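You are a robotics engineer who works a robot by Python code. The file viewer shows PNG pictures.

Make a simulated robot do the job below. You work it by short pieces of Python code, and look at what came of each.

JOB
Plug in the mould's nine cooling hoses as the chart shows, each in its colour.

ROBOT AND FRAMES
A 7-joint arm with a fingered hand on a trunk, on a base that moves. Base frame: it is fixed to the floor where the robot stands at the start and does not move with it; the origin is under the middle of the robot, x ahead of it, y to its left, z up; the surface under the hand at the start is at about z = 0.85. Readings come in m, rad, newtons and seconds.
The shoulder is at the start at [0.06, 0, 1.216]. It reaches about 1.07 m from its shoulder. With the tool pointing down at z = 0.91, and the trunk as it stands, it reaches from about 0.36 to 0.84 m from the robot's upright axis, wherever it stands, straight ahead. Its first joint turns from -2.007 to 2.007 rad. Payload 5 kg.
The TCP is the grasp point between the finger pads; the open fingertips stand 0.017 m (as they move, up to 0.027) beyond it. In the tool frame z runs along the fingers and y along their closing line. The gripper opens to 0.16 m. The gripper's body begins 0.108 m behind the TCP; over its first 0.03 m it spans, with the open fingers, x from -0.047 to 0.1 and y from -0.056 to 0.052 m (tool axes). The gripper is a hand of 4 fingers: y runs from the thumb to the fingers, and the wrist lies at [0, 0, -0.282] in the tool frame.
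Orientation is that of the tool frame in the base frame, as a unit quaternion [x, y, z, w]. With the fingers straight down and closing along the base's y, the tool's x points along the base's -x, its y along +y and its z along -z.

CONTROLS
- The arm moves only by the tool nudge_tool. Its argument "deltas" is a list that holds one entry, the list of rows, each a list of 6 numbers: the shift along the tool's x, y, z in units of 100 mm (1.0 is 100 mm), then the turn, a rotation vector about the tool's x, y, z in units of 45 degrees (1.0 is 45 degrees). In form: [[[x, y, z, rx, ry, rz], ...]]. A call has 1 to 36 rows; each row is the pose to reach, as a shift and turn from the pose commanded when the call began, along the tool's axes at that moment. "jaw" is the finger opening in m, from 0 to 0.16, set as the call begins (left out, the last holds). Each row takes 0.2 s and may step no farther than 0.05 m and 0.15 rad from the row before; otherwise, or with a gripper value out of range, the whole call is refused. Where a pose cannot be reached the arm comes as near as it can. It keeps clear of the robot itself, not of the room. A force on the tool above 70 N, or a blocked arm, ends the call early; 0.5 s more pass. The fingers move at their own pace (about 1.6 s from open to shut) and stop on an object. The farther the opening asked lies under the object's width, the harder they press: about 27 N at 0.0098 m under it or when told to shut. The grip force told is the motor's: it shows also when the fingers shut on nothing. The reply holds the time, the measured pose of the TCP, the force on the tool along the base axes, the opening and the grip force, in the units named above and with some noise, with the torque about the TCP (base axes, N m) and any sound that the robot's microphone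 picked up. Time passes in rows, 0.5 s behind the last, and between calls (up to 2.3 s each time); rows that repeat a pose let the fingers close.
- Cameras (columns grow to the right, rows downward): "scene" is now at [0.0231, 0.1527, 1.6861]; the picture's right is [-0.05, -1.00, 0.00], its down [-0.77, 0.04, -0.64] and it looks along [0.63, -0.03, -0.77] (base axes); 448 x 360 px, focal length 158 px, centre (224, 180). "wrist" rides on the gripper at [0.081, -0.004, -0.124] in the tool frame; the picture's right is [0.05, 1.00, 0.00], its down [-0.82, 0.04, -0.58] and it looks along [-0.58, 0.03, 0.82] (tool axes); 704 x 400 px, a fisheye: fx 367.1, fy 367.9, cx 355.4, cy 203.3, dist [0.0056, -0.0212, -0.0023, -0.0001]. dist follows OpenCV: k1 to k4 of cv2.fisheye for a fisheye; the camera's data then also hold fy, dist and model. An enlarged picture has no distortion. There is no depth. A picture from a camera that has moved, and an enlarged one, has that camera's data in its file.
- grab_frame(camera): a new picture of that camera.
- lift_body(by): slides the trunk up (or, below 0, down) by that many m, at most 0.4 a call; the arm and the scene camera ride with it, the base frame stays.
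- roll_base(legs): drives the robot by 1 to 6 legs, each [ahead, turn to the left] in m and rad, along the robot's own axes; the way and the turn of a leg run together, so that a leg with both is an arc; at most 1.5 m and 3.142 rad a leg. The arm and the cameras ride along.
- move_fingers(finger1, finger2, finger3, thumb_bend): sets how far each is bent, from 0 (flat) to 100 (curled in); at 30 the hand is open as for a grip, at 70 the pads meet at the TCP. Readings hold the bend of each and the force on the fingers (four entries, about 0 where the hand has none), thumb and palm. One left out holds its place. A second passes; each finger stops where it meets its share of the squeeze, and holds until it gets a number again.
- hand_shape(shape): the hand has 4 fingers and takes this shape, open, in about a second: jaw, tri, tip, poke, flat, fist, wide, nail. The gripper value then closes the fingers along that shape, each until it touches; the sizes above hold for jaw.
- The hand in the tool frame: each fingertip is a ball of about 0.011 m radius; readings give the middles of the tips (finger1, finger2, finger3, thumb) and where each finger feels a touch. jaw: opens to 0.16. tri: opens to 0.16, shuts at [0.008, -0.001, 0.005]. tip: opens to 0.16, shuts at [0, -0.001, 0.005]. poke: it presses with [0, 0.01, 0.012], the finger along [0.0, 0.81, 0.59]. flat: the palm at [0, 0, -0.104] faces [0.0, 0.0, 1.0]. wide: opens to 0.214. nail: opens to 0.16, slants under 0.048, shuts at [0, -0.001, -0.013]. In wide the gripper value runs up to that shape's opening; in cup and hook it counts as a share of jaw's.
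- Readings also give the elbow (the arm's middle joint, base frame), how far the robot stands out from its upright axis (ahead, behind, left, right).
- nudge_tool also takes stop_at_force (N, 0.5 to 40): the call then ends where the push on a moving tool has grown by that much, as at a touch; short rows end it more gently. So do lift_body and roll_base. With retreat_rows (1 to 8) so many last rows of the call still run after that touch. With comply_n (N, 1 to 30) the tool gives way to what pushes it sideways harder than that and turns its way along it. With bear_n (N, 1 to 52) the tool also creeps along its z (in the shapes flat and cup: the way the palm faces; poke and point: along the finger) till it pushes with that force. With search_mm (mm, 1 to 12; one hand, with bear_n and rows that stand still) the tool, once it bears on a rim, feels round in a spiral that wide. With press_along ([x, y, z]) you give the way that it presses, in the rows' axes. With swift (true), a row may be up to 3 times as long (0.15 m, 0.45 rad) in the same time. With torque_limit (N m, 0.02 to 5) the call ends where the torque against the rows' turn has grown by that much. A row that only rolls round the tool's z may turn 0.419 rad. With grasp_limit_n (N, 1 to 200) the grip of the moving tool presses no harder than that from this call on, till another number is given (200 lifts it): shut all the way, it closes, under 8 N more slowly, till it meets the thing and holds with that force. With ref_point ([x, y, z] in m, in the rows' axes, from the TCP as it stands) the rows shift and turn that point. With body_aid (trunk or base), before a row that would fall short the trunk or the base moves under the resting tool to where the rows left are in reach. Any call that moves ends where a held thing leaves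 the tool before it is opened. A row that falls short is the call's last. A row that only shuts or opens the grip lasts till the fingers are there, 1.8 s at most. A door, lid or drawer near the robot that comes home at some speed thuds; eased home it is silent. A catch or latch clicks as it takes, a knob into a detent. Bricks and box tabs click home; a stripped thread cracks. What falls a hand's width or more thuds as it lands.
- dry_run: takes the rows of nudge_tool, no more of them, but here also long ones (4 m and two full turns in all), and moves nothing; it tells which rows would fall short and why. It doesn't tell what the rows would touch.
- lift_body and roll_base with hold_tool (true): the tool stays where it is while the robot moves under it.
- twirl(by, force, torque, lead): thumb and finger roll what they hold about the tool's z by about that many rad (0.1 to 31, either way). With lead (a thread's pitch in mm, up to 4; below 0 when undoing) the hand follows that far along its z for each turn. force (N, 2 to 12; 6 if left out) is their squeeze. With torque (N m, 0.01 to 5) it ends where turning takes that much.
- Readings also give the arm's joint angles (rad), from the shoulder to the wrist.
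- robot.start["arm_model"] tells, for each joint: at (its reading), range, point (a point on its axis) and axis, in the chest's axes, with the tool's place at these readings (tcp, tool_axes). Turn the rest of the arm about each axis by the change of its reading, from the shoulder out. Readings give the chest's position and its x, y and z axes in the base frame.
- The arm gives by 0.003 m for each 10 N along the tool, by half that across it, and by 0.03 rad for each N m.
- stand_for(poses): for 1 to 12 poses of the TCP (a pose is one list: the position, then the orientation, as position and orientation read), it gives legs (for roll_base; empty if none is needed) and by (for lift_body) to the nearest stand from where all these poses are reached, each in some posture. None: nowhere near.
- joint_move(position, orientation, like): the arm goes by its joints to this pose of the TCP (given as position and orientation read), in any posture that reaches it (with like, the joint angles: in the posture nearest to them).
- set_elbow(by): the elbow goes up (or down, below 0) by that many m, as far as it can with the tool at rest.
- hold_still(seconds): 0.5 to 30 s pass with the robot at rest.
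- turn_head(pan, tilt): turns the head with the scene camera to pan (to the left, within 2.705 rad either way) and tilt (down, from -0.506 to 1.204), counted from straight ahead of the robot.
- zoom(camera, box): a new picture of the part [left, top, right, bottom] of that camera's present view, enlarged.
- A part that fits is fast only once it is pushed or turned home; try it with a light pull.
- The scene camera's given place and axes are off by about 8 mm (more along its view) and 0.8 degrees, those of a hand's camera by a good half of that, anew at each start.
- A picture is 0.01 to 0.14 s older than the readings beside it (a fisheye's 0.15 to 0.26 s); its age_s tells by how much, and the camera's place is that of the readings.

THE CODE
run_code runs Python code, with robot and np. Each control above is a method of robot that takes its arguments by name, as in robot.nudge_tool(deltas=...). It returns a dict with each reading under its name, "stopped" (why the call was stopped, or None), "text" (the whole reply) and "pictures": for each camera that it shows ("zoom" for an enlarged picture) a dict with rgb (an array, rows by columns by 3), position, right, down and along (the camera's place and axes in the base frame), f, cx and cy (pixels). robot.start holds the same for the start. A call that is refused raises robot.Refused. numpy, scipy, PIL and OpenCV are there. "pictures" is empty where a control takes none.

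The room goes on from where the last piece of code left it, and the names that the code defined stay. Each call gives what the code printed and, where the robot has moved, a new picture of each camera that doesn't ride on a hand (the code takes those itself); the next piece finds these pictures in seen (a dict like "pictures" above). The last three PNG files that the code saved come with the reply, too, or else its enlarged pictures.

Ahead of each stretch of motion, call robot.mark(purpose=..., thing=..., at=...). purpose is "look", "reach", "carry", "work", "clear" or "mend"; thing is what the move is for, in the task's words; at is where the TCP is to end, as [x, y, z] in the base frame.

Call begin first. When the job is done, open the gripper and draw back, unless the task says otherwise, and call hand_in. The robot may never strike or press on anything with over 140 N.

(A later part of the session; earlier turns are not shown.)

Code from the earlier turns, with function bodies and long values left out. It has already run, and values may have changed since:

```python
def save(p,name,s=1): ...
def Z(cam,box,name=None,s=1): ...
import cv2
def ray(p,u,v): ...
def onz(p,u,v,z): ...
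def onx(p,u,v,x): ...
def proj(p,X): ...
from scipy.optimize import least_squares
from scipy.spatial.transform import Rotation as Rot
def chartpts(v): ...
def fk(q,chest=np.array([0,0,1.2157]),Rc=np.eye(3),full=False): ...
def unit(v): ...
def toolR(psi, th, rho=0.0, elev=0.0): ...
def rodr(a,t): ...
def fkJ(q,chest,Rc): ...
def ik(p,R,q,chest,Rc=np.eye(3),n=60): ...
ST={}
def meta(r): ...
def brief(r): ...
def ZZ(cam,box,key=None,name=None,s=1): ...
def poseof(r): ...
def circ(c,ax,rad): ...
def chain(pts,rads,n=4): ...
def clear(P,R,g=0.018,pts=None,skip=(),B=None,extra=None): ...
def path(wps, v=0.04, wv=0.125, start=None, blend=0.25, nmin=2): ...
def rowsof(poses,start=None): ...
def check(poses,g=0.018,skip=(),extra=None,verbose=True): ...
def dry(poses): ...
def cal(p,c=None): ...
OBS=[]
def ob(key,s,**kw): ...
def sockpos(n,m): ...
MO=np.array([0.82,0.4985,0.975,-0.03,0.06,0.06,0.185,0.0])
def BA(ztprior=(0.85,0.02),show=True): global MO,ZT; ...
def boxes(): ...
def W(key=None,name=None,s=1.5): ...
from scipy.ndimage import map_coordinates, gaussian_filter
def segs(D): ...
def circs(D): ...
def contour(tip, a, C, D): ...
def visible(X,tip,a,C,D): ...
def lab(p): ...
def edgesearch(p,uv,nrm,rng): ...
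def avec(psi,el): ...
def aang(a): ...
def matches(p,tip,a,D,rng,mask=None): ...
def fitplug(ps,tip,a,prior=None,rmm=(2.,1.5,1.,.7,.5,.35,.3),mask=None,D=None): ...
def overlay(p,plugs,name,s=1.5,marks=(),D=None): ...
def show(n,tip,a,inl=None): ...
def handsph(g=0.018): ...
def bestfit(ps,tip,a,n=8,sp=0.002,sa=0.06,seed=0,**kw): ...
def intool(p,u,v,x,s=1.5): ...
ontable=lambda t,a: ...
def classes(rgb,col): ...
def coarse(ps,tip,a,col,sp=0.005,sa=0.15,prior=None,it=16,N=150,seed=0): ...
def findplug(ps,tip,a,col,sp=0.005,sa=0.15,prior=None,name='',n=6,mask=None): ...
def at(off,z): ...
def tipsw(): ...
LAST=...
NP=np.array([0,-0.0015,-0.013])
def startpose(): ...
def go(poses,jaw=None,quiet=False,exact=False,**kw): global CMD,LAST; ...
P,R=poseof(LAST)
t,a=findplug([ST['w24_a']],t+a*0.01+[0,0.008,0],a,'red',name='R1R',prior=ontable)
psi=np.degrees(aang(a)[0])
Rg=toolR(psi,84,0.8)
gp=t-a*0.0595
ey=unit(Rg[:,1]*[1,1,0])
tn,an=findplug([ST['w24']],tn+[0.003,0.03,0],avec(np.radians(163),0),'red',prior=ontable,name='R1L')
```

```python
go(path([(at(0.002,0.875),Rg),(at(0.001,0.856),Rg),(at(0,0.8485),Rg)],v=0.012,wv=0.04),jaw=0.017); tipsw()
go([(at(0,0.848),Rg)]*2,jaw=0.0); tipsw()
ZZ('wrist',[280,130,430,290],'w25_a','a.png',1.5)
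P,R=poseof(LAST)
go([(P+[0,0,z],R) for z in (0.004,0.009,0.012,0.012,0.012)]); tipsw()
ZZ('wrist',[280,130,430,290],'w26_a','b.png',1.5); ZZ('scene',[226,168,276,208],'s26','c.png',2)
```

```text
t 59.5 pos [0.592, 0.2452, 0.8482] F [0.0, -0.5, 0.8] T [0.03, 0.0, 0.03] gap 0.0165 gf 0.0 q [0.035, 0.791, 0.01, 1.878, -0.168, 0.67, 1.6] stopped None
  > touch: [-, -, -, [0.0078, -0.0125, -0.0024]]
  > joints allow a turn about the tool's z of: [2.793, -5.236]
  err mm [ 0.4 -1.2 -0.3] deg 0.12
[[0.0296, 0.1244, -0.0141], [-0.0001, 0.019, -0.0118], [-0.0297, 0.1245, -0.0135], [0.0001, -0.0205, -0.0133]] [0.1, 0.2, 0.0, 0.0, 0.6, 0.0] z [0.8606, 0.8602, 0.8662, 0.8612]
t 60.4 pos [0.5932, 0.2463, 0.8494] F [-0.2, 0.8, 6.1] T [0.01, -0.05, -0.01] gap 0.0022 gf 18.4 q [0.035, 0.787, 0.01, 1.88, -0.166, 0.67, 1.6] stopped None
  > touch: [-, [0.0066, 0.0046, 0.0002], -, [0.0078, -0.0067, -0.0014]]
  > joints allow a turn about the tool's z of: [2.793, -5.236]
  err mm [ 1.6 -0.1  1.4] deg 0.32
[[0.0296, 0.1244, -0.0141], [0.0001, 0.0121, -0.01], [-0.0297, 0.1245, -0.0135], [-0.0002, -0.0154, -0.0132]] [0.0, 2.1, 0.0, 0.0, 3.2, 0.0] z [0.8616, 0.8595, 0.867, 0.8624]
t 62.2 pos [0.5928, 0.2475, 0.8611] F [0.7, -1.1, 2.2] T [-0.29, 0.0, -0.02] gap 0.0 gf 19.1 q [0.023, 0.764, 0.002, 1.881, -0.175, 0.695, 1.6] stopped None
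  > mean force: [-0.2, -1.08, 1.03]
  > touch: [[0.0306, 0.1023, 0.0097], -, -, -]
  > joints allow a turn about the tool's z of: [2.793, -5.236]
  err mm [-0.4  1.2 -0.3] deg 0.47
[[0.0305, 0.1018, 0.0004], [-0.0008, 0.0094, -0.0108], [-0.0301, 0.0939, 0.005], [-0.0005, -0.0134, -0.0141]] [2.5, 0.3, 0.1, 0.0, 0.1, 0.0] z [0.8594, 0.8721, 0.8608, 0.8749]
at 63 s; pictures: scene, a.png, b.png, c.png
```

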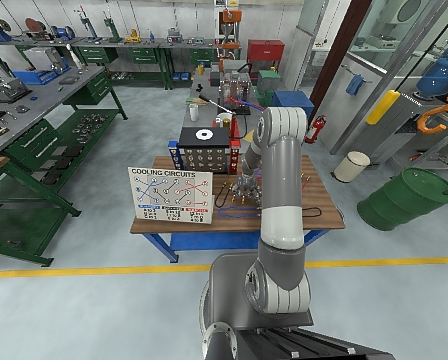

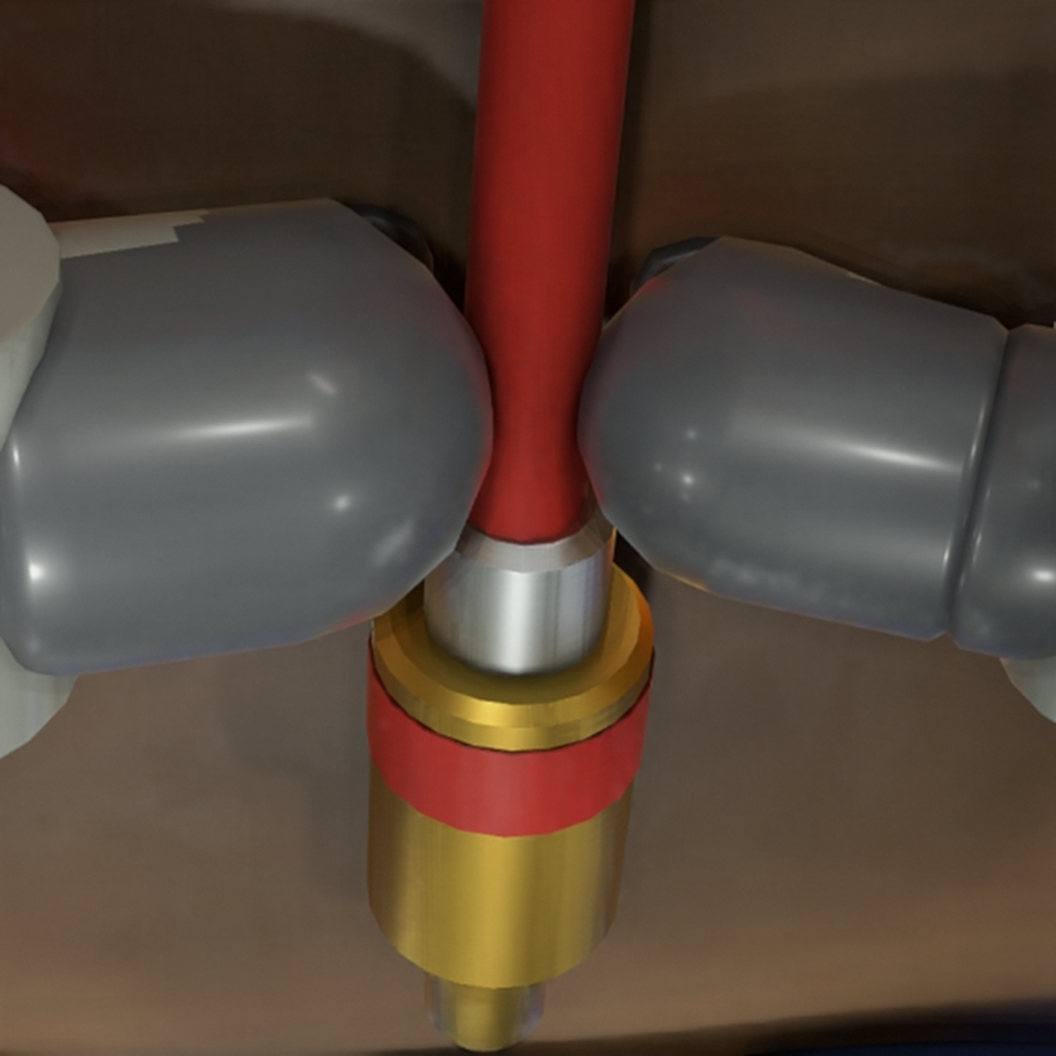

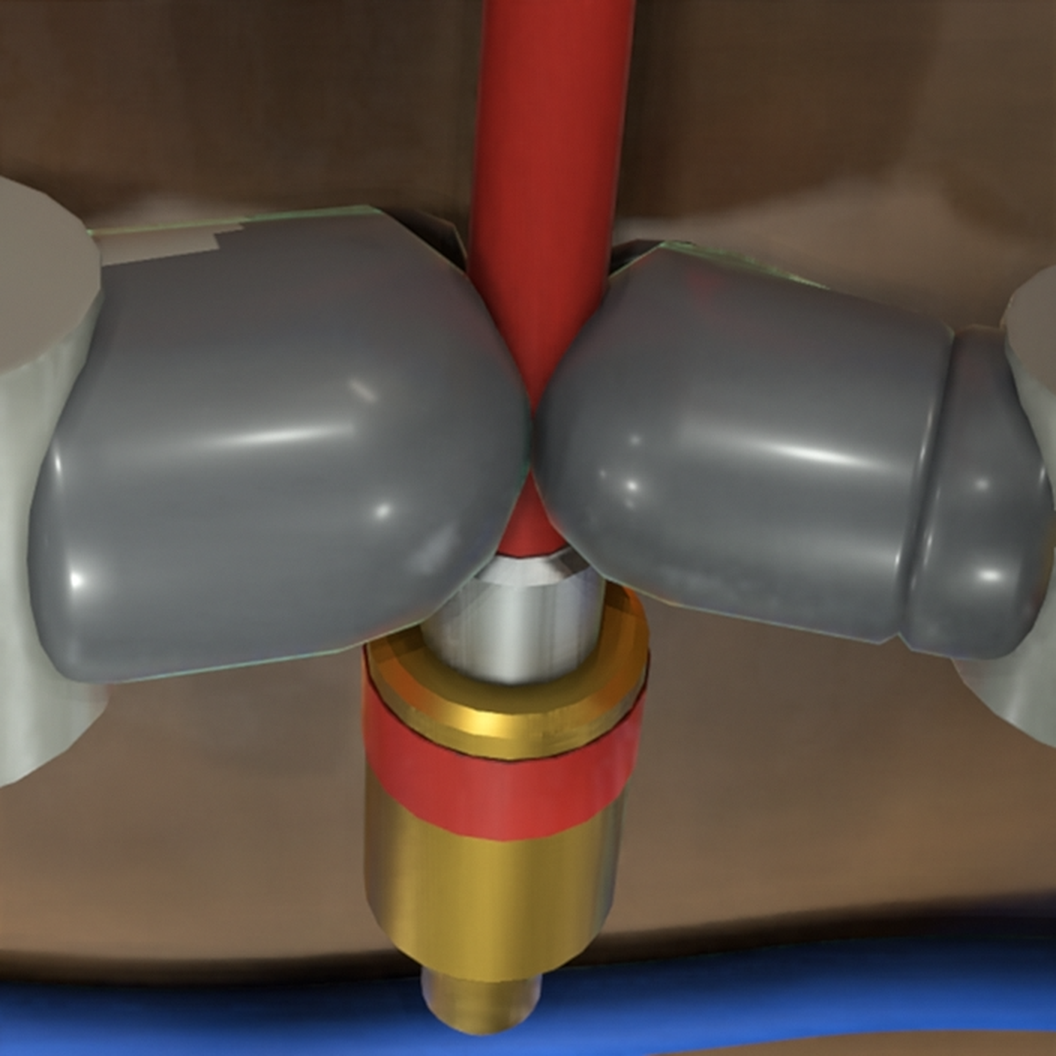

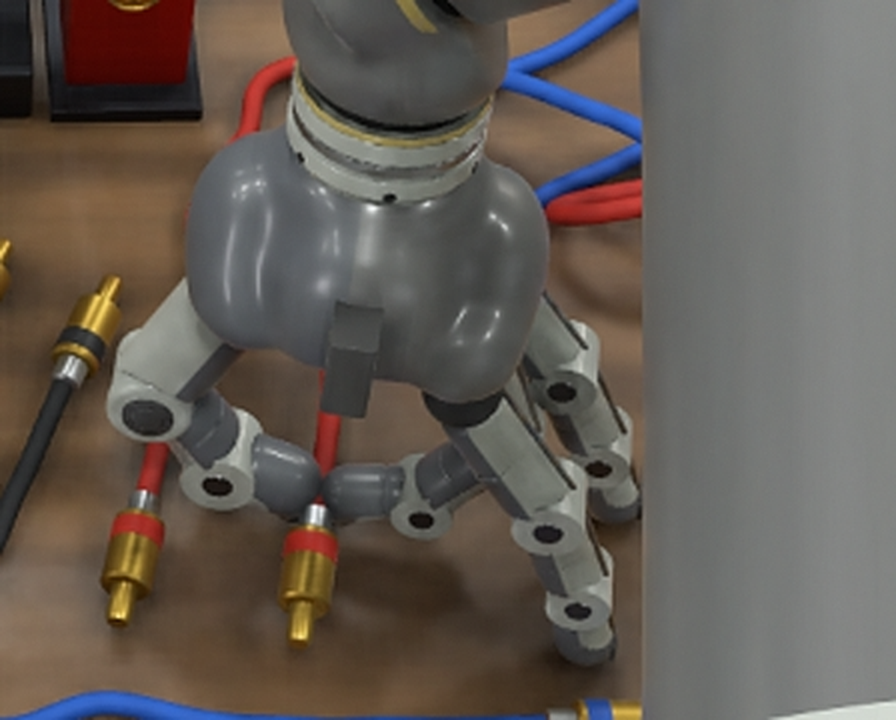

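```python
def inhand(t,a):
    P,R=poseof(LAST); pc=P+R@NP; s=(t-pc)@a; at_=R.T@a
    print('  in hand: s %.4f'%s,'off',R.T@(t-a*s-pc),'theta %.1f yaw %.1f'%(np.degrees(np.arctan2(-at_[0],at_[2])),np.degrees(np.arcsin(at_[1]))),'tip',R.T@(t-P))
    return R.T@(t-P),at_
t25,a25=findplug([ST['w25_a']],t,a,'red',name='before')
t,a=findplug([ST['w26_a']],t+[0,0,0.01],a,'red',name='after'); IH=inhand(t,a)
overlay(ST['w26_a'],[(t,a)],'a.png')
```

```text
before tip [0.5358 0.2621 0.8601] psi 166.7 el 0.1 inl (96, 469)
after tip [0.5361 0.2619 0.8705] psi 167.0 el -2.7 inl (89, 392)
  in hand: s 0.0598 off [0.0001 0.0004 0.0006] theta 81.5 yaw -0.1 tip [-0.0591 -0.0012 -0.0035]
at 63 s; pictures: a.png
```

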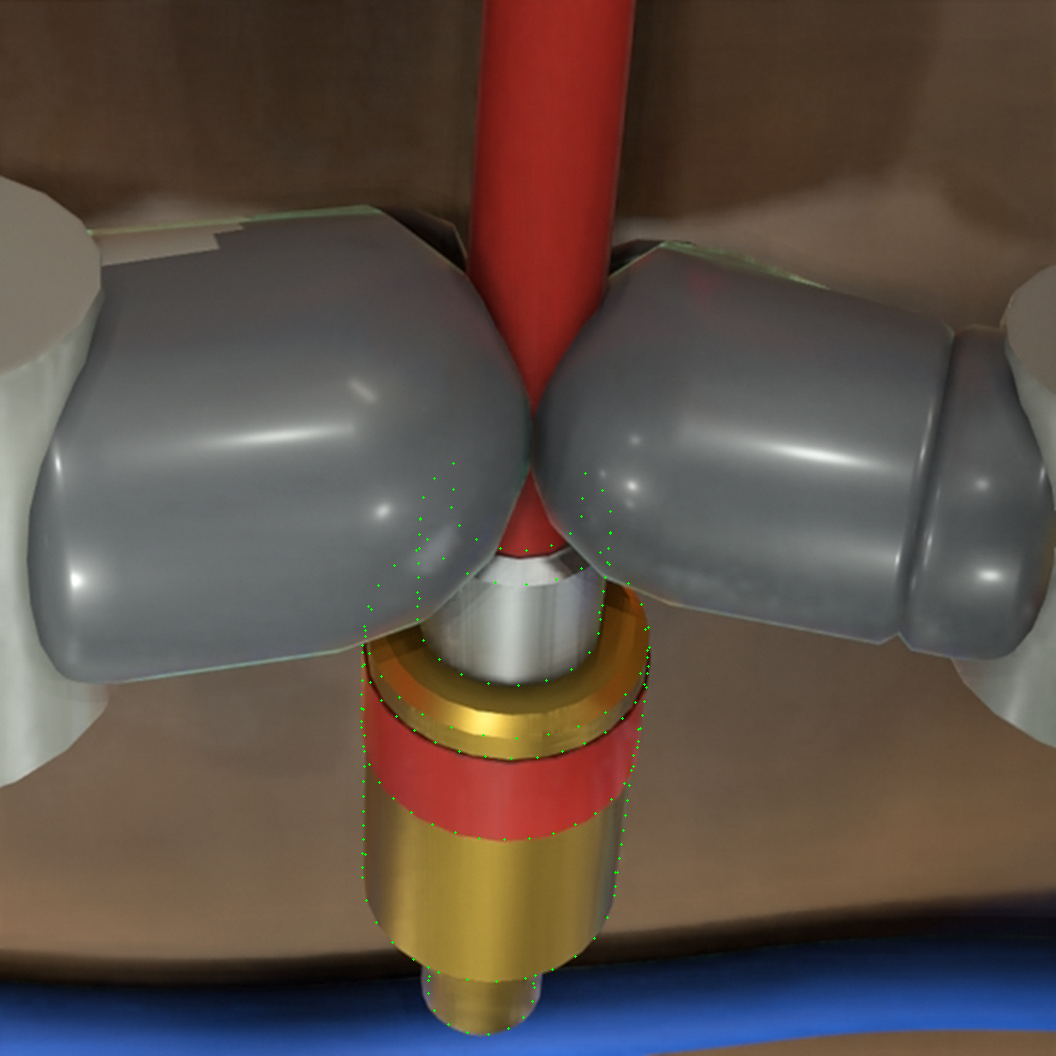

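```python
robot.mark(purpose='carry',thing='red hose',at=[0.593,0.247,0.94])
P,R=poseof(LAST)
go(path([(P+[0,0,0.08],R)],v=0.014)); tipsw()
def tipnow(IH):
    P,R=poseof(LAST); return P+R@IH[0],R@IH[1]
W('w27','b.png'); ZZ('wrist',[280,130,430,290],'w27_a'); ZZ('scene',[215,150,290,210],'s27','c.png',2)
t,a=findplug([ST['w27_a']],*tipnow(IH),'red',name='held'); IH=inhand(t,a); overlay(ST['w27_a'],[(t,a)],'a.png')
```

```text
t 64.6 pos [0.5933, 0.2457, 0.9414] F [-0.3, 0.5, -0.4] T [0.02, 0.01, 0.0] gap 0.0 gf 26.8 q [0.01, 0.602, -0.012, 1.901, -0.211, 0.864, 1.545] stopped None
  > touch: [-, [-0.0081, 0.0032, -0.011], -, [-0.0082, -0.0051, -0.0107]]
  > joints allow a turn about the tool's z of: [3.142, -5.061]
  err mm [ 0.5 -1.8  0.3] deg 0.16
[[0.0295, 0.0946, 0.004], [0.0002, 0.0083, -0.0121], [-0.0301, 0.0939, 0.005], [-0.0005, -0.0134, -0.0141]] [0.0, 0.4, 0.1, 0.1, 0.5, 0.0] z [0.9363, 0.9536, 0.9413, 0.9552]
held tip [0.5351 0.2607 0.9516] psi 170.1 el -1.1 inl (87, 365)
  in hand: s 0.0613 off [ 0.     -0.0031  0.0015] theta 83.1 yaw 2.9 tip [-0.0608 -0.0015 -0.0041]
at 65 s; pictures: scene, b.png, c.png, a.png
```

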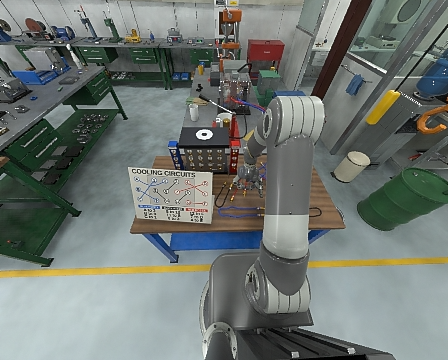

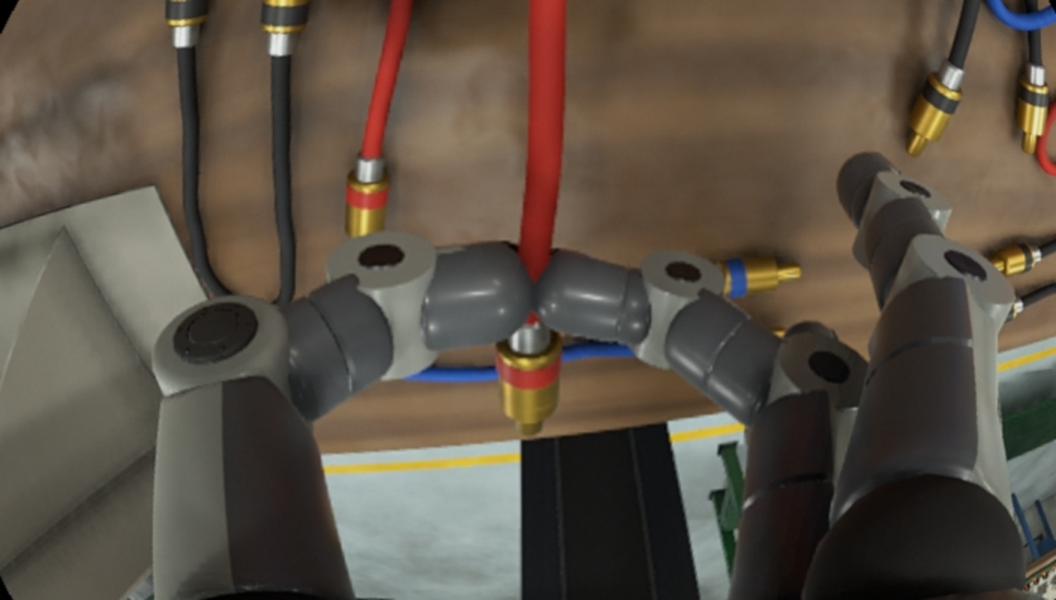

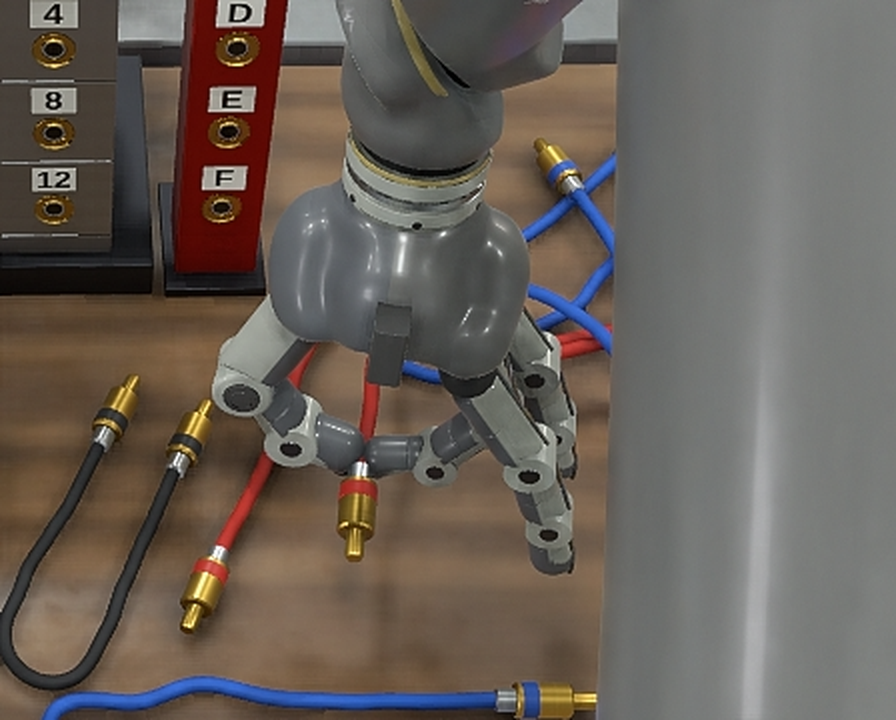

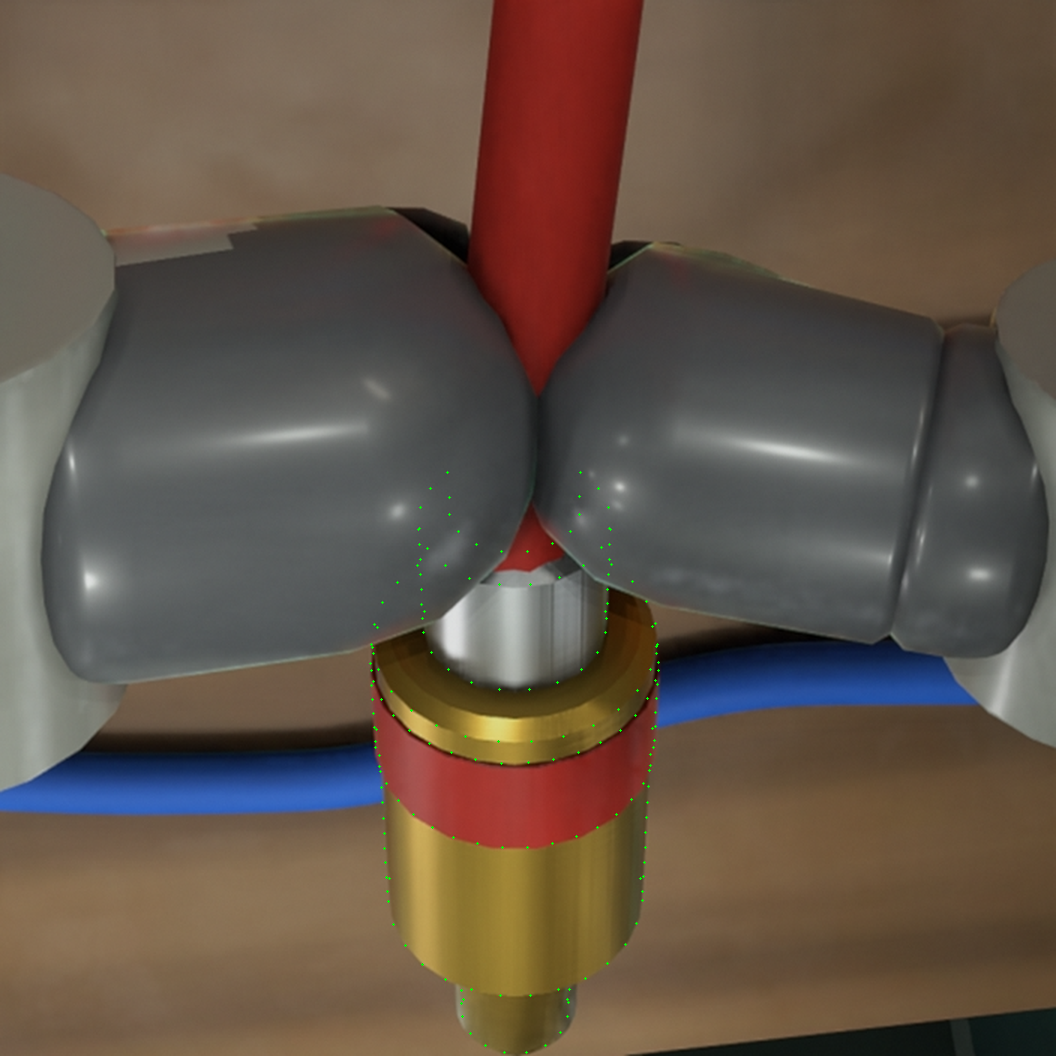

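```python
def handsph(g=0.0,shape=None):
    shape=shape or SHAPE; H={}; y=g/2+0.010
    if shape=='nail':
        H['f2']=chain([[0,y,-.012],[0,y+.026,-.021],[0,y*.7+.052,-.056],[0,.04,-.108]],[.0095,.012,.014,.014])
        H['th']=chain([[0,-y-.002,-.014],[0,-y-.026,-.018],[0,-y*.7-.054,-.055],[0,-.04,-.108]],[.012,.014,.016,.016])
    else:
        H['f2']=chain([[0,y,.006],[0,y+.018,-.010],[0,y*.7+.039,-.05],[0,.04,-.108]],[.0105,.012,.014,.014])
        H['th']=chain([[0,-y-.002,.004],[0,-y-.013,-.015],[0,-y*.7-.044,-.05],[0,-.04,-.108]],[.012,.014,.016,.016])
    ft=[.094,.005] if g<0.004 else [.122,-.012]
    H['f1']=chain([[.03,ft[0],ft[1]],[.03,ft[0]*.6+.008,-.055],[.03,.04,-.108]],[.0095,.013,.014]); H['f3']=H['f1']*[-1,1,1,1]
    H['palm']=np.array([[x,yy,z,.022] for x in(-.025,0,.025) for yy in(-.034,0,.034) for z in(-.128,-.145)]+[[-.042,0,-.116,.009],[-.042,0,-.135,.009]])
    H['cam']=np.array([[x,yy,z,.012] for x in(.07,.088) for yy in(-.014,.006) for z in(-.12,-.135)])
    H['wr']=chain([[0,0,-.165],[0,0,-.21],[0,0,-.25],[0,0,-.282]],[.033,.033,.046,.056],2)
    return H
SHAPE='nail'
pp=path([([0.57,0.24,1.03],toolR(-170,84)),([0.56,0.21,1.10],toolR(-110,84)),([0.57,0.22,1.11],toolR(-70,84))],v=0.03,wv=0.11)
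check(pp,0.0); dry(pp)
robot.mark(purpose='carry',thing='red hose to socket 12',at=[0.75,0.396,0.9])
go(pp); tipsw()
W('w28','b.png'); ZZ('scene',[195,110,315,230],'s28','c.png',2)
```

```text
21 rows; ik err 0.0002 q [ 0.29  0.2   0.3   2.   -0.49  1.08 -0.51] 
  clear: [(0.0863, ('f1', 'table'), 0), (0.0924, ('f3', 'table'), 0), (0.0975, ('cam', 'postR'), 0), (0.1039, ('th', 'table'), 0), (0.1048, ('f2', 'table'), 0), (0.1176, ('th', 'chart'), 3)]
dry: every row is in reach
fingertips at the last pose, as now bent (base frame): [[0.648, 0.281, 1.102], [0.578, 0.226, 1.121], [0.669, 0.225, 1.108], [0.557, 0.219, 1.123]]
t 69.2 pos [0.5704, 0.2208, 1.1088] F [0.1, 0.2, -0.2] T [0.02, -0.02, -0.02] gap 0.0 gf 27.2 q [0.279, 0.202, 0.286, 2.004, -0.483, 1.073, -0.51] stopped None
  > touch: [-, [-0.0075, 0.0029, -0.0104], -, [-0.0081, -0.0058, -0.0108]]
  > joints allow a turn about the tool's z of: [3.665, -2.618]
  err mm [ 0.4  0.8 -1.2] deg 0.03
[[0.0295, 0.0946, 0.004], [0.0002, 0.0083, -0.0121], [-0.0301, 0.0939, 0.005], [0.0006, -0.0114, -0.0144]] [0.0, 0.5, 0.0, 0.1, 0.8, 0.0] z [1.1018, 1.1208, 1.107, 1.1231]
at 70 s; pictures: scene, b.png, c.png
```

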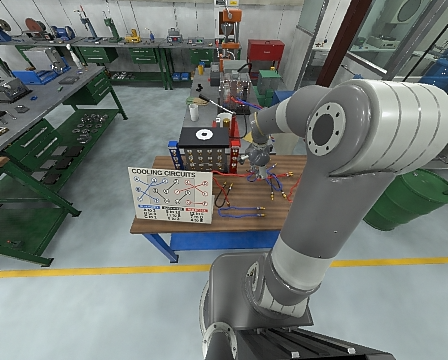

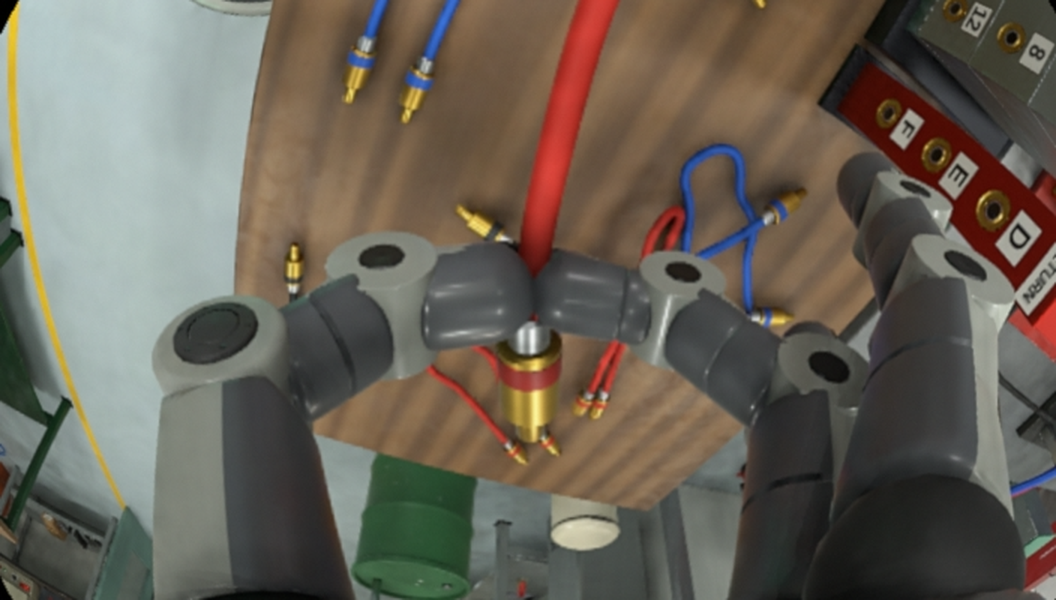

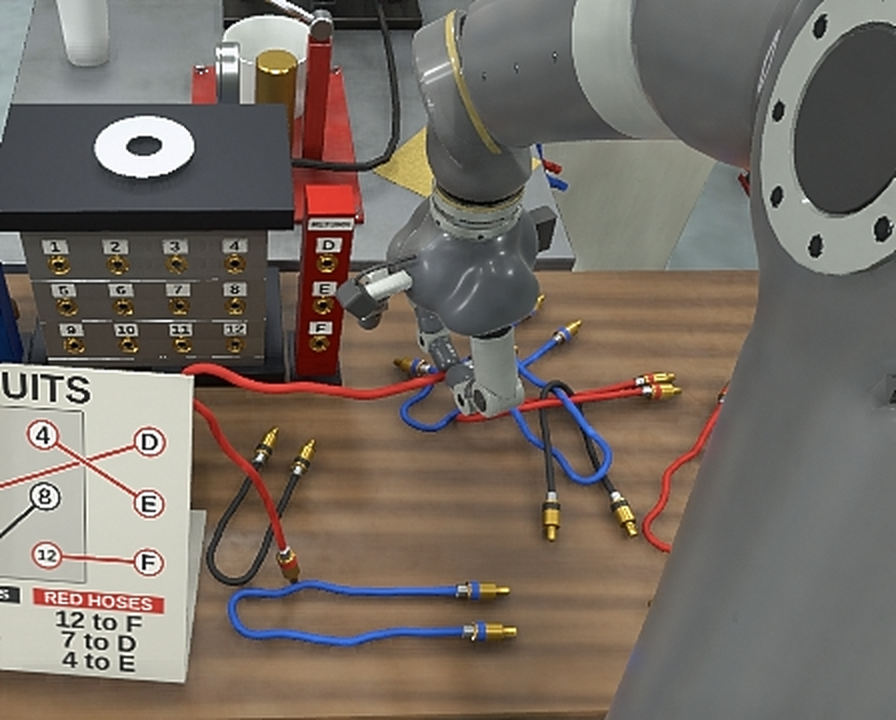

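```python
ZZ('wrist',[560,0,704,170],'w28_s')
def S3(n): return sockpos(n,MO)
def poseforplug(tip,a,IH,rho=0.):
    # tool pose that puts the held plug's tip at tip, pointing along a, hand rolled rho about it
    at_=IH[1]; y=unit(np.array([0,1,0])-at_*at_[1]); Ft=np.stack([at_,y,np.cross(at_,y)],1)
    psi,el=np.degrees(aang(a)); Fw=Rot.from_euler('ZYX',[psi,-el,rho],degrees=True).as_matrix(); R=Fw@Ft.T
    return tip-R@IH[0],R
AXS=avec(MO[3],0)
pre=poseforplug(S3('12')-AXS*0.028+[0,0,0.002],AXS,IH,0)
pp=path([([0.59,0.15,1.09],toolR(-55,84)),([0.64,0.19,1.02],toolR(-15,84)),([0.68,0.30,0.94],toolR(0,84)),pre],v=0.028,wv=0.11)
check(pp,0.0); dry(pp)
print(clear(*poseforplug(S3('12')+AXS*0.014,AXS,IH,0),0.0)[:5])
go(pp); tipsw()
W('w29','b.png'); ZZ('scene',[185,120,285,220],'s29','c.png',2); ZZ('wrist',[270,150,440,350],'w29_a','a.png',1.5)
```

```text
20 rows; ik err 0.0001 q [-0.01  0.83  0.34  1.64 -0.67  0.74 -1.1 ] 
  clear: [(0.0353, ('f1', 'table'), 19), (0.0403, ('f3', 'mbase'), 19), (0.0425, ('f3', 'table'), 19), (0.0441, ('f3', 'mould'), 19), (0.0512, ('palm', 'top'), 19), (0.0519, ('palm', 'mould'), 19)]
dry: every row is in reach
fingertips at the last pose, as now bent (base frame): [[0.684, 0.497, 0.897], [0.707, 0.411, 0.917], [0.744, 0.494, 0.904], [0.706, 0.39, 0.919]]
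[(0.0021, 'f3', 'mould'), (0.0099, 'palm', 'mould'), (0.0145, 'f3', 'mbase'), (0.0163, 'palm', 'top'), (0.0235, 'wr', 'top')]
t 77.6 pos [0.7097, 0.4011, 0.9036] F [0.5, -1.2, -0.9] T [-0.01, -0.01, 0.06] gap 0.0 gf 27.4 q [0.009, 0.836, 0.356, 1.635, -0.698, 0.747, -1.087] stopped None
  > touch: [-, [-0.0081, 0.0041, -0.009], -, [-0.0091, -0.0057, -0.0108]]
  > joints allow a turn about the tool's z of: [5.585, -2.094]
  err mm [1.2 0.  0.1] deg 0.12
[[0.0297, 0.0942, 0.0052], [-0.0006, 0.0086, -0.0116], [-0.0296, 0.0953, 0.0052], [-0.0005, -0.0129, -0.013]] [0.0, 0.6, 0.0, 0.0, 0.5, 0.0] z [0.8948, 0.9152, 0.902, 0.9166]
at 79 s; pictures: scene, b.png, c.png, a.png
```

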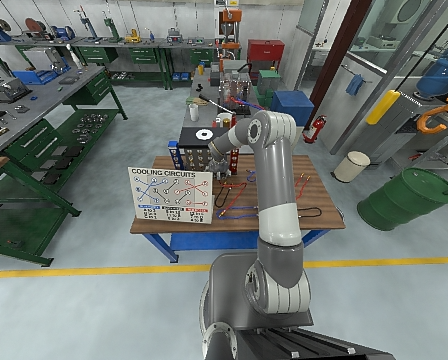

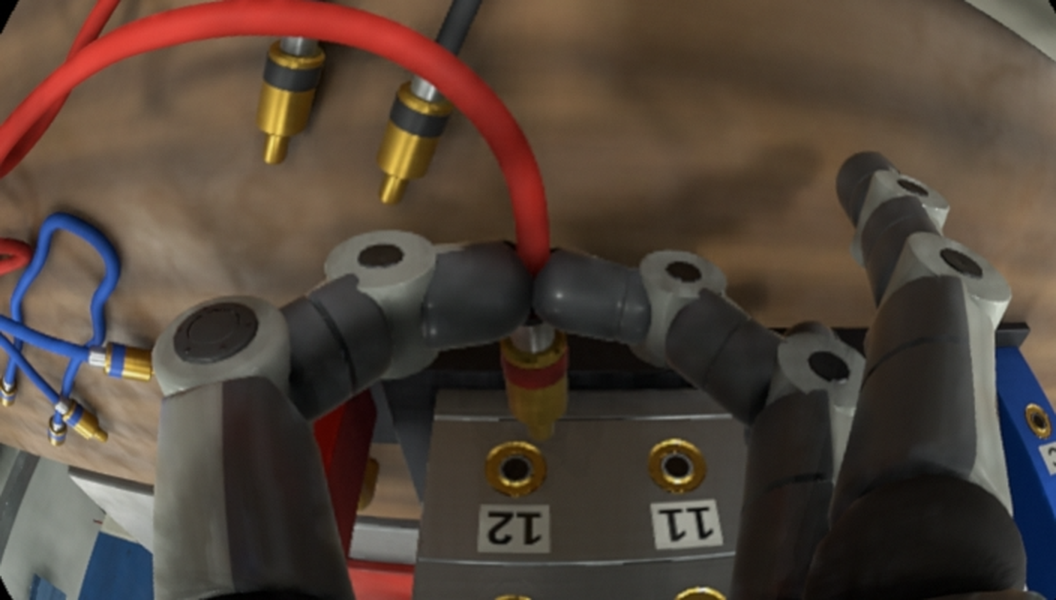

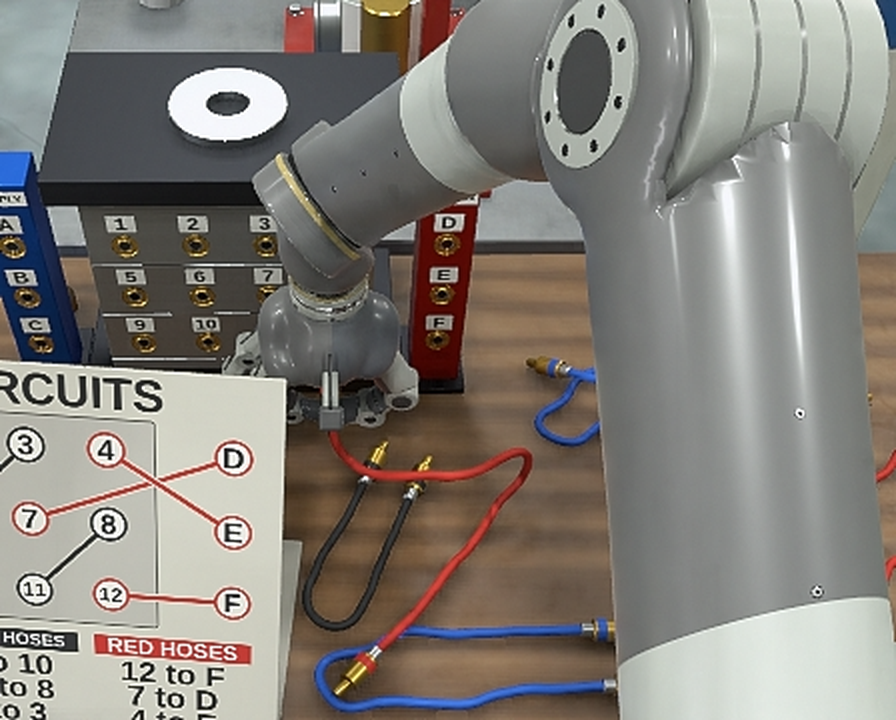

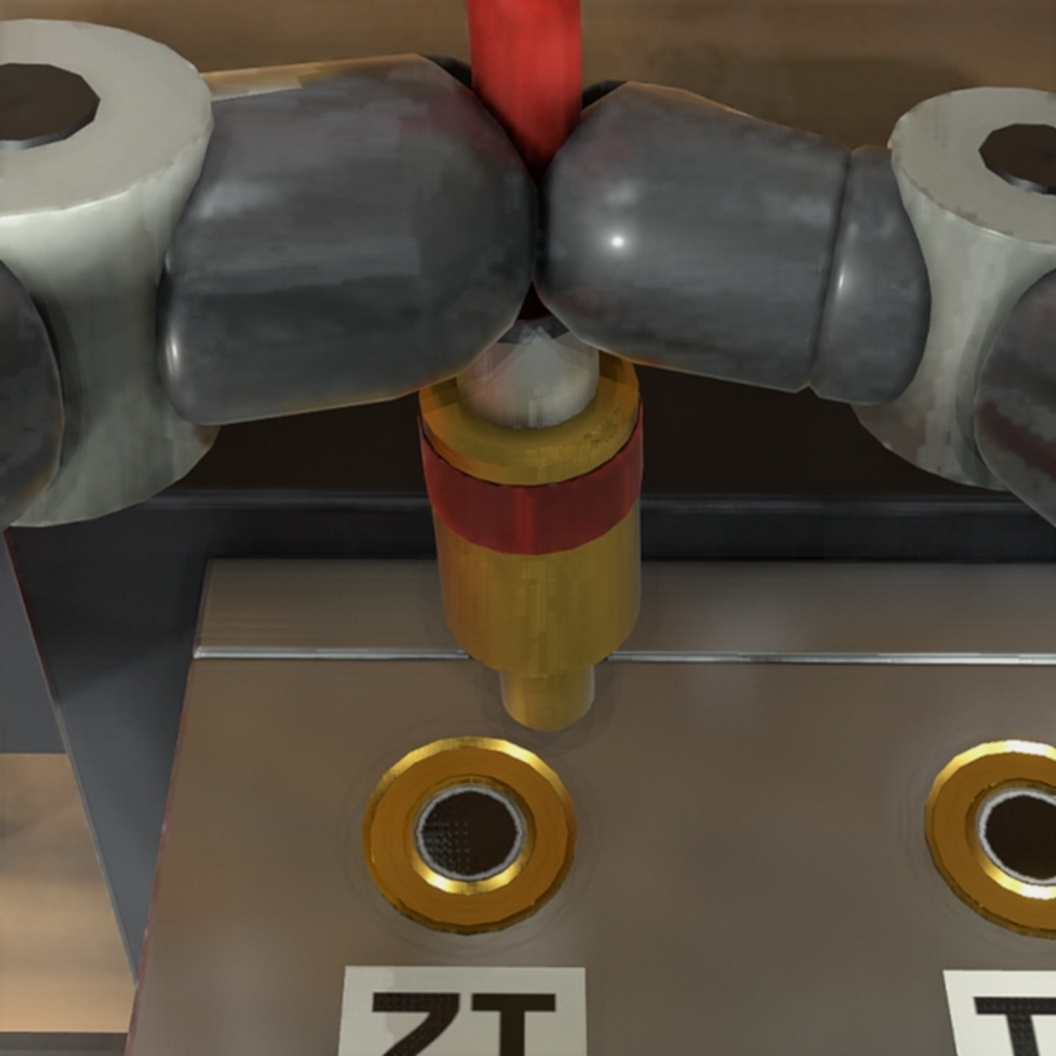

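```python
def findsock(p,n,sr=0.008,rad=0.0049):
    # centre of the dark hole of socket n in picture p
    q=cal(p); c=S3(n); e1=np.cross([0,0,1],AXS); e2=np.array([0,0,1.]); g=np.linspace(-0.02,0.02,201); Y,Zz=np.meshgrid(g,g)
    uv=proj(q,(c+Y[...,None]*e1+Zz[...,None]*e2).reshape(-1,3)).reshape(201,201,2).astype(np.float32)
    im=cv2.remap(p['rgb'],uv[...,0],uv[...,1],cv2.INTER_LINEAR); cl=classes(im,'black')[0]>0; v=im.max(2).astype(np.float32); rr=np.hypot(Y,Zz)[40:161,40:161]
    k1=((rr>0.0072)&(rr<0.0108)).astype(np.float32); k2=(rr<0.0043).astype(np.float32)
    s=cv2.filter2D(cl.astype(np.float32),-1,k1/k1.sum())-cv2.filter2D(np.minimum(v,140)/140+cl,-1,k2/k2.sum()); s[np.hypot(Y,Zz)>sr]=-9
    i,j=np.unravel_index(np.argmax(s),s.shape); c0=np.array([g[j],g[i]]); sc=s[i,j]; vs=gaussian_filter(v,1.0); r0=rad
    for it in range(3):
        th=np.linspace(0,2*np.pi,48,endpoint=False); rs_=np.linspace(r0-0.0012,r0+0.0012,25); dv=np.stack([np.cos(th),np.sin(th)],1); Q=c0+dv[:,None]*rs_[None,:,None]
        pr=map_coordinates(vs,[(Q[...,1]+.02)/.0002,(Q[...,0]+.02)/.0002],order=1); k=np.argmax(np.gradient(pr,axis=1),1); pts=Q[np.arange(48),k]
        r=least_squares(lambda x:(np.linalg.norm(pts-x[:2],axis=1)-x[2])/0.00015,np.r_[c0,r0],loss='cauchy',x_scale=1e-3); c0=r.x[:2]; r0=r.x[2]
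    X=c+c0[0]*e1+c0[1]*e2; return proj(q,X)[0],c0,r0,sc
for key,ns in (('w29_a',['12']),('w29',['11','C']),('w28_s',['D','E','F','8','12'])):
    for n in ns:
        uv,c0,r0,sc=findsock(ST[key],n); print(key,n,uv,c0*1000,round(r0*1000,2),round(sc,2))
        if sc>0.25: OBS.append((key,'S'+n,uv))
BA(ztprior=(0.8502,0.0004)); AXS=avec(MO[3],0)
t,a=findplug([ST['w29_a']],*tipnow(IH),'red',name='held'); IH=inhand(t,a); overlay(ST['w29_a'],[(t,a)],'a.png',marks=[S3('12'),S3('11')])
print('socket-tip',S3('12')-t)
```

```text
w29_a 12 [312.4976 554.8489] [-0.9866  1.7498] 5.03 0.75
w29 11 [450.95  311.108] [-0.51    1.6965] 4.8 0.84
w29 C [692.7265 280.1704] [2.7675 0.992 ] 5.7 -0.03
w28_s D [357.6377 658.3609] [-0.232   0.7387] 4.88 0.78
w28_s E [288.239  618.7681] [-0.2163  0.1854] 4.74 0.75
w28_s F [239.7904 591.0339] [-0.1439 -0.4438] 4.64 0.64
w28_s 8 [448.8275 468.7697] [0.7029 0.342 ] 4.82 0.87
w28_s 12 [358.8119 462.4202] [ 0.8019 -0.2426] 4.78 0.66
cost 35.12385887039578 384 
scene [-0.0015 -0.0018 -0.0099 -0.0148  0.0142 -0.0163] 
wrist [-0.0007  0.0045  0.0033 -0.003   0.0034 -0.0029] [0.0005 0.0008 0.001  0.0018 0.0017 0.0021] 
mould [ 0.7952  0.4858  0.974  -0.0031  0.06    0.0601  0.1851  0.    ] [0.0013 0.0006 0.001  0.003  0.0002 0.0002 0.0004 0.0003] 
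ZT 0.8501514484833372 0.00040116781794892746
[('p2', 'postTR', array([-3.6, -0.4])), ('w2', 'chartBR', array([-0.2,  3.2])), ('w2_b', 'K3Lt', array([ 3.6, -0.9]))]
held tip [0.7682 0.4038 0.9159] psi 2.9 el 3.1 inl (94, 409)
  in hand: s 0.0602 off [0.0004 0.0011 0.0039] theta 86.1 yaw 6.0 tip [-0.0593  0.0058 -0.0051]
socket-tip [ 0.0267 -0.008  -0.002 ]
at 79 s; pictures: a.png
```

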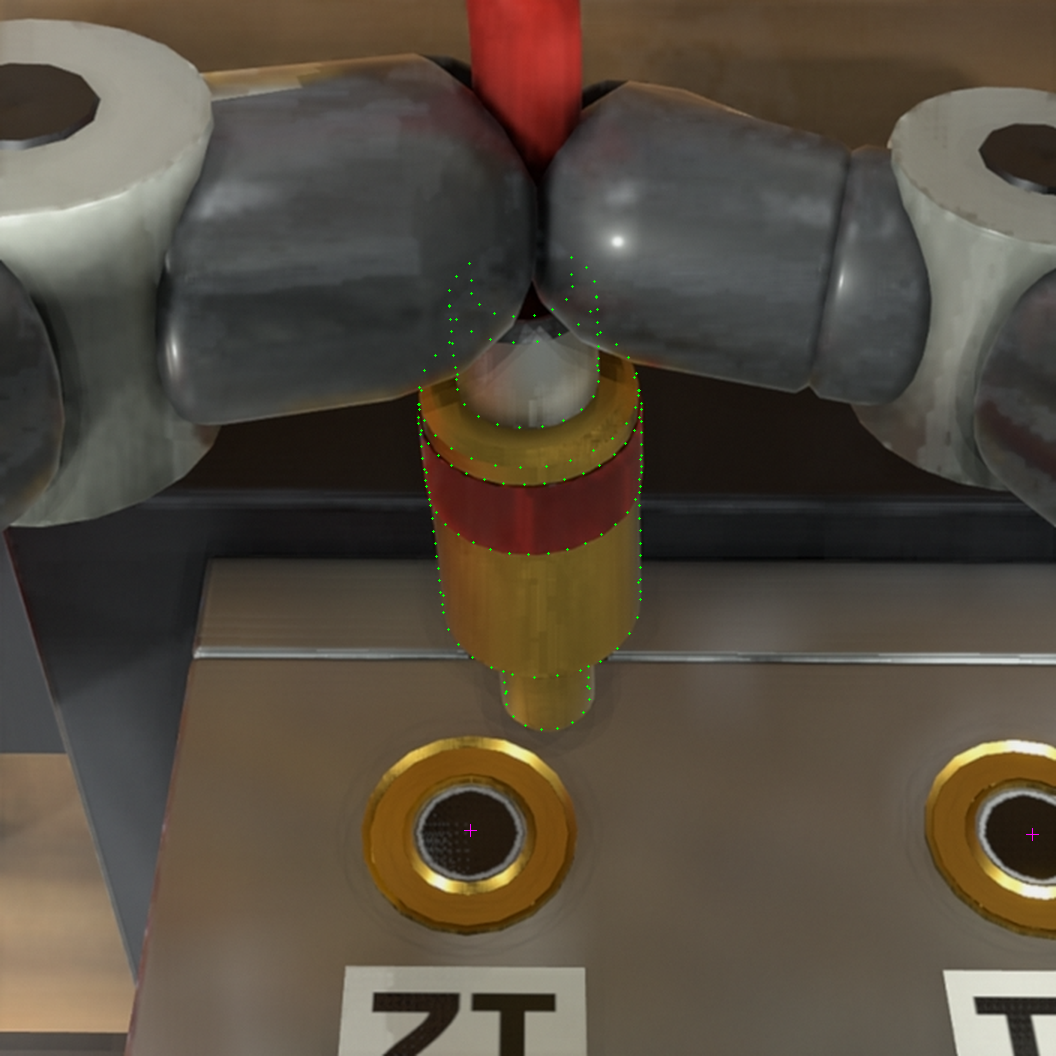

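```python
robot.mark(purpose='work',thing='red hose plug into socket 12',at=[0.75,0.391,0.901])
Ri=toolR(0,83,0)
def tipto(X,R): return (X-R@IH[0],R)
go(path([tipto(S3('12')-AXS*0.004,Ri)],v=0.012,wv=0.03))
ZZ('wrist',[290,180,420,340],'w30_a')
t,a=findplug([ST['w30_a']],*tipnow(IH),'red',name='held',sp=0.002,sa=0.05); IH=inhand(t,a); overlay(ST['w30_a'],[(t,a)],'a.png',marks=[S3('12')])
print('socket-tip',S3('12')-t,findsock(ST['w30_a'],'12'))
```

```text
t 80.6 pos [0.7321, 0.3911, 0.9024] F [-0.6, -0.7, -0.9] T [0.01, 0.05, 0.05] gap 0.0 gf 27.3 q [0.04, 0.88, 0.372, 1.557, -0.707, 0.792, -1.196] stopped None
  > touch: [-, [-0.0079, 0.0036, -0.0084], -, [-0.0084, -0.0054, -0.0114]]
  > joints allow a turn about the tool's z of: [5.585, -1.92]
  err mm [-0.6  1.1  0.8] deg 0.26
held tip [0.7897 0.3959 0.914 ] psi 5.4 el 3.1 inl (70, 413)
  in hand: s 0.0593 off [0.0004 0.0007 0.0045] theta 86.3 yaw 5.6 tip [-0.0586  0.005  -0.0047]
socket-tip [ 0.0052 -0.0001 -0.0002] (array([369.5861, 493.1094]), array([0.0006, 0.001 ]), np.float64(0.00516410696735046), np.float32(0.42017257))
at 81 s; pictures: scene, a.png
```

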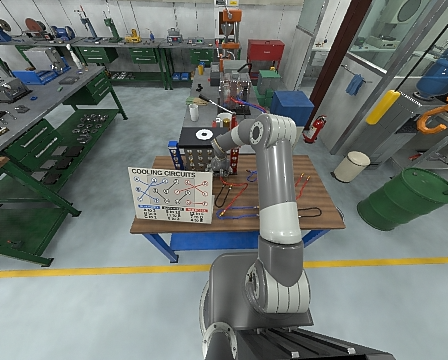

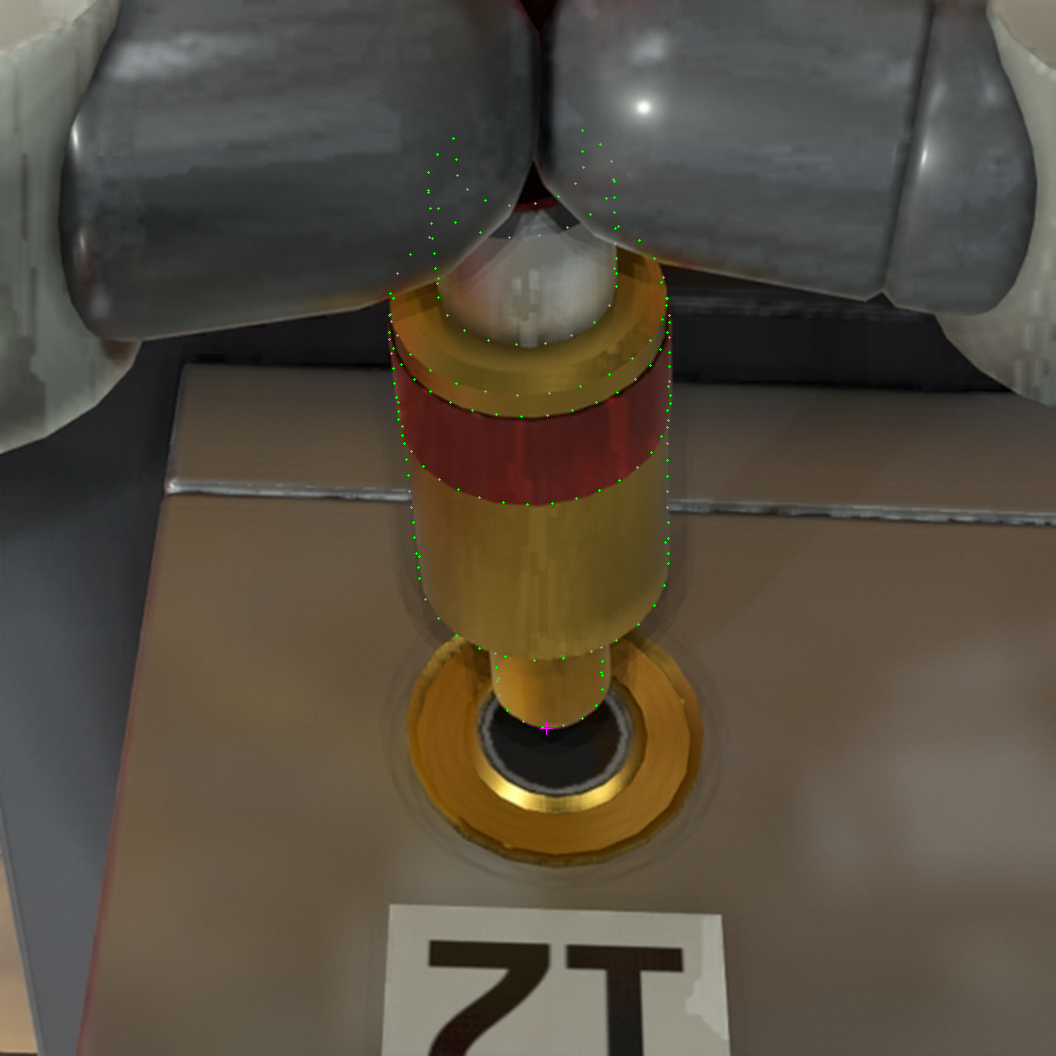

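```python
P,R=poseof(LAST)
offs=[(0.003,0.0005,0.0005),(0.006,0.0007,0.0008),(0.009,0.001,0.001),(0.012,0.002,0.0015),(0.015,0.0035,0.002),(0.018,0.0045,0.003),(0.021,0.005,0.003),(0.024,0.005,0.003)]
go([(P+np.array(o),Ri) for o in offs],stop_at_force=15); tipsw()
ZZ('wrist',[290,180,420,340],'w31_a')
t,a=findplug([ST['w31_a']],*tipnow(IH),'red',name='held',sp=0.003,sa=0.06); IH=inhand(t,a); overlay(ST['w31_a'],[(t,a)],'a.png',marks=[S3('12')])
print('socket-tip',S3('12')-t)
```

```text
t 85.6 pos [0.7471, 0.3964, 0.9032] F [0.0, 0.6, -0.2] T [-0.02, 0.03, 0.02] gap 0.0 gf 27.3 q [0.03, 0.908, 0.374, 1.491, -0.71, 0.836, -1.229] stopped stopped in row 8: the force on the tool changed by as much as was asked; the commanded pose now lies on the row's line, as far along as the tool got
  > touch: [-, [-0.008, 0.0036, -0.009], -, [-0.009, -0.0051, -0.0106]]
  > joints allow a turn about the tool's z of: [5.585, -1.92]
  > stopped in row 8: the force on the tool changed by as much as was asked; the commanded pose now lies on the row's line, as far along as the tool got
  err mm [-9.   0.3 -2.2] deg 0.26
[[0.0297, 0.0942, 0.0052], [-0.0006, 0.0086, -0.0116], [-0.0296, 0.0953, 0.0052], [0.0, -0.0117, -0.0128]] [0.0, 0.2, 0.0, 0.0, 1.8, 0.1] z [0.8945, 0.9148, 0.9015, 0.9159]
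held tip [0.8058 0.3951 0.9152] psi 0.1 el 1.5 inl (78, 376)
  in hand: s 0.0601 off [0.0002 0.0001 0.0025] theta 84.8 yaw -0.0 tip [-0.0597 -0.0014 -0.005 ]
socket-tip [-0.0108  0.0006 -0.0014]
at 86 s; pictures: scene, a.png
```

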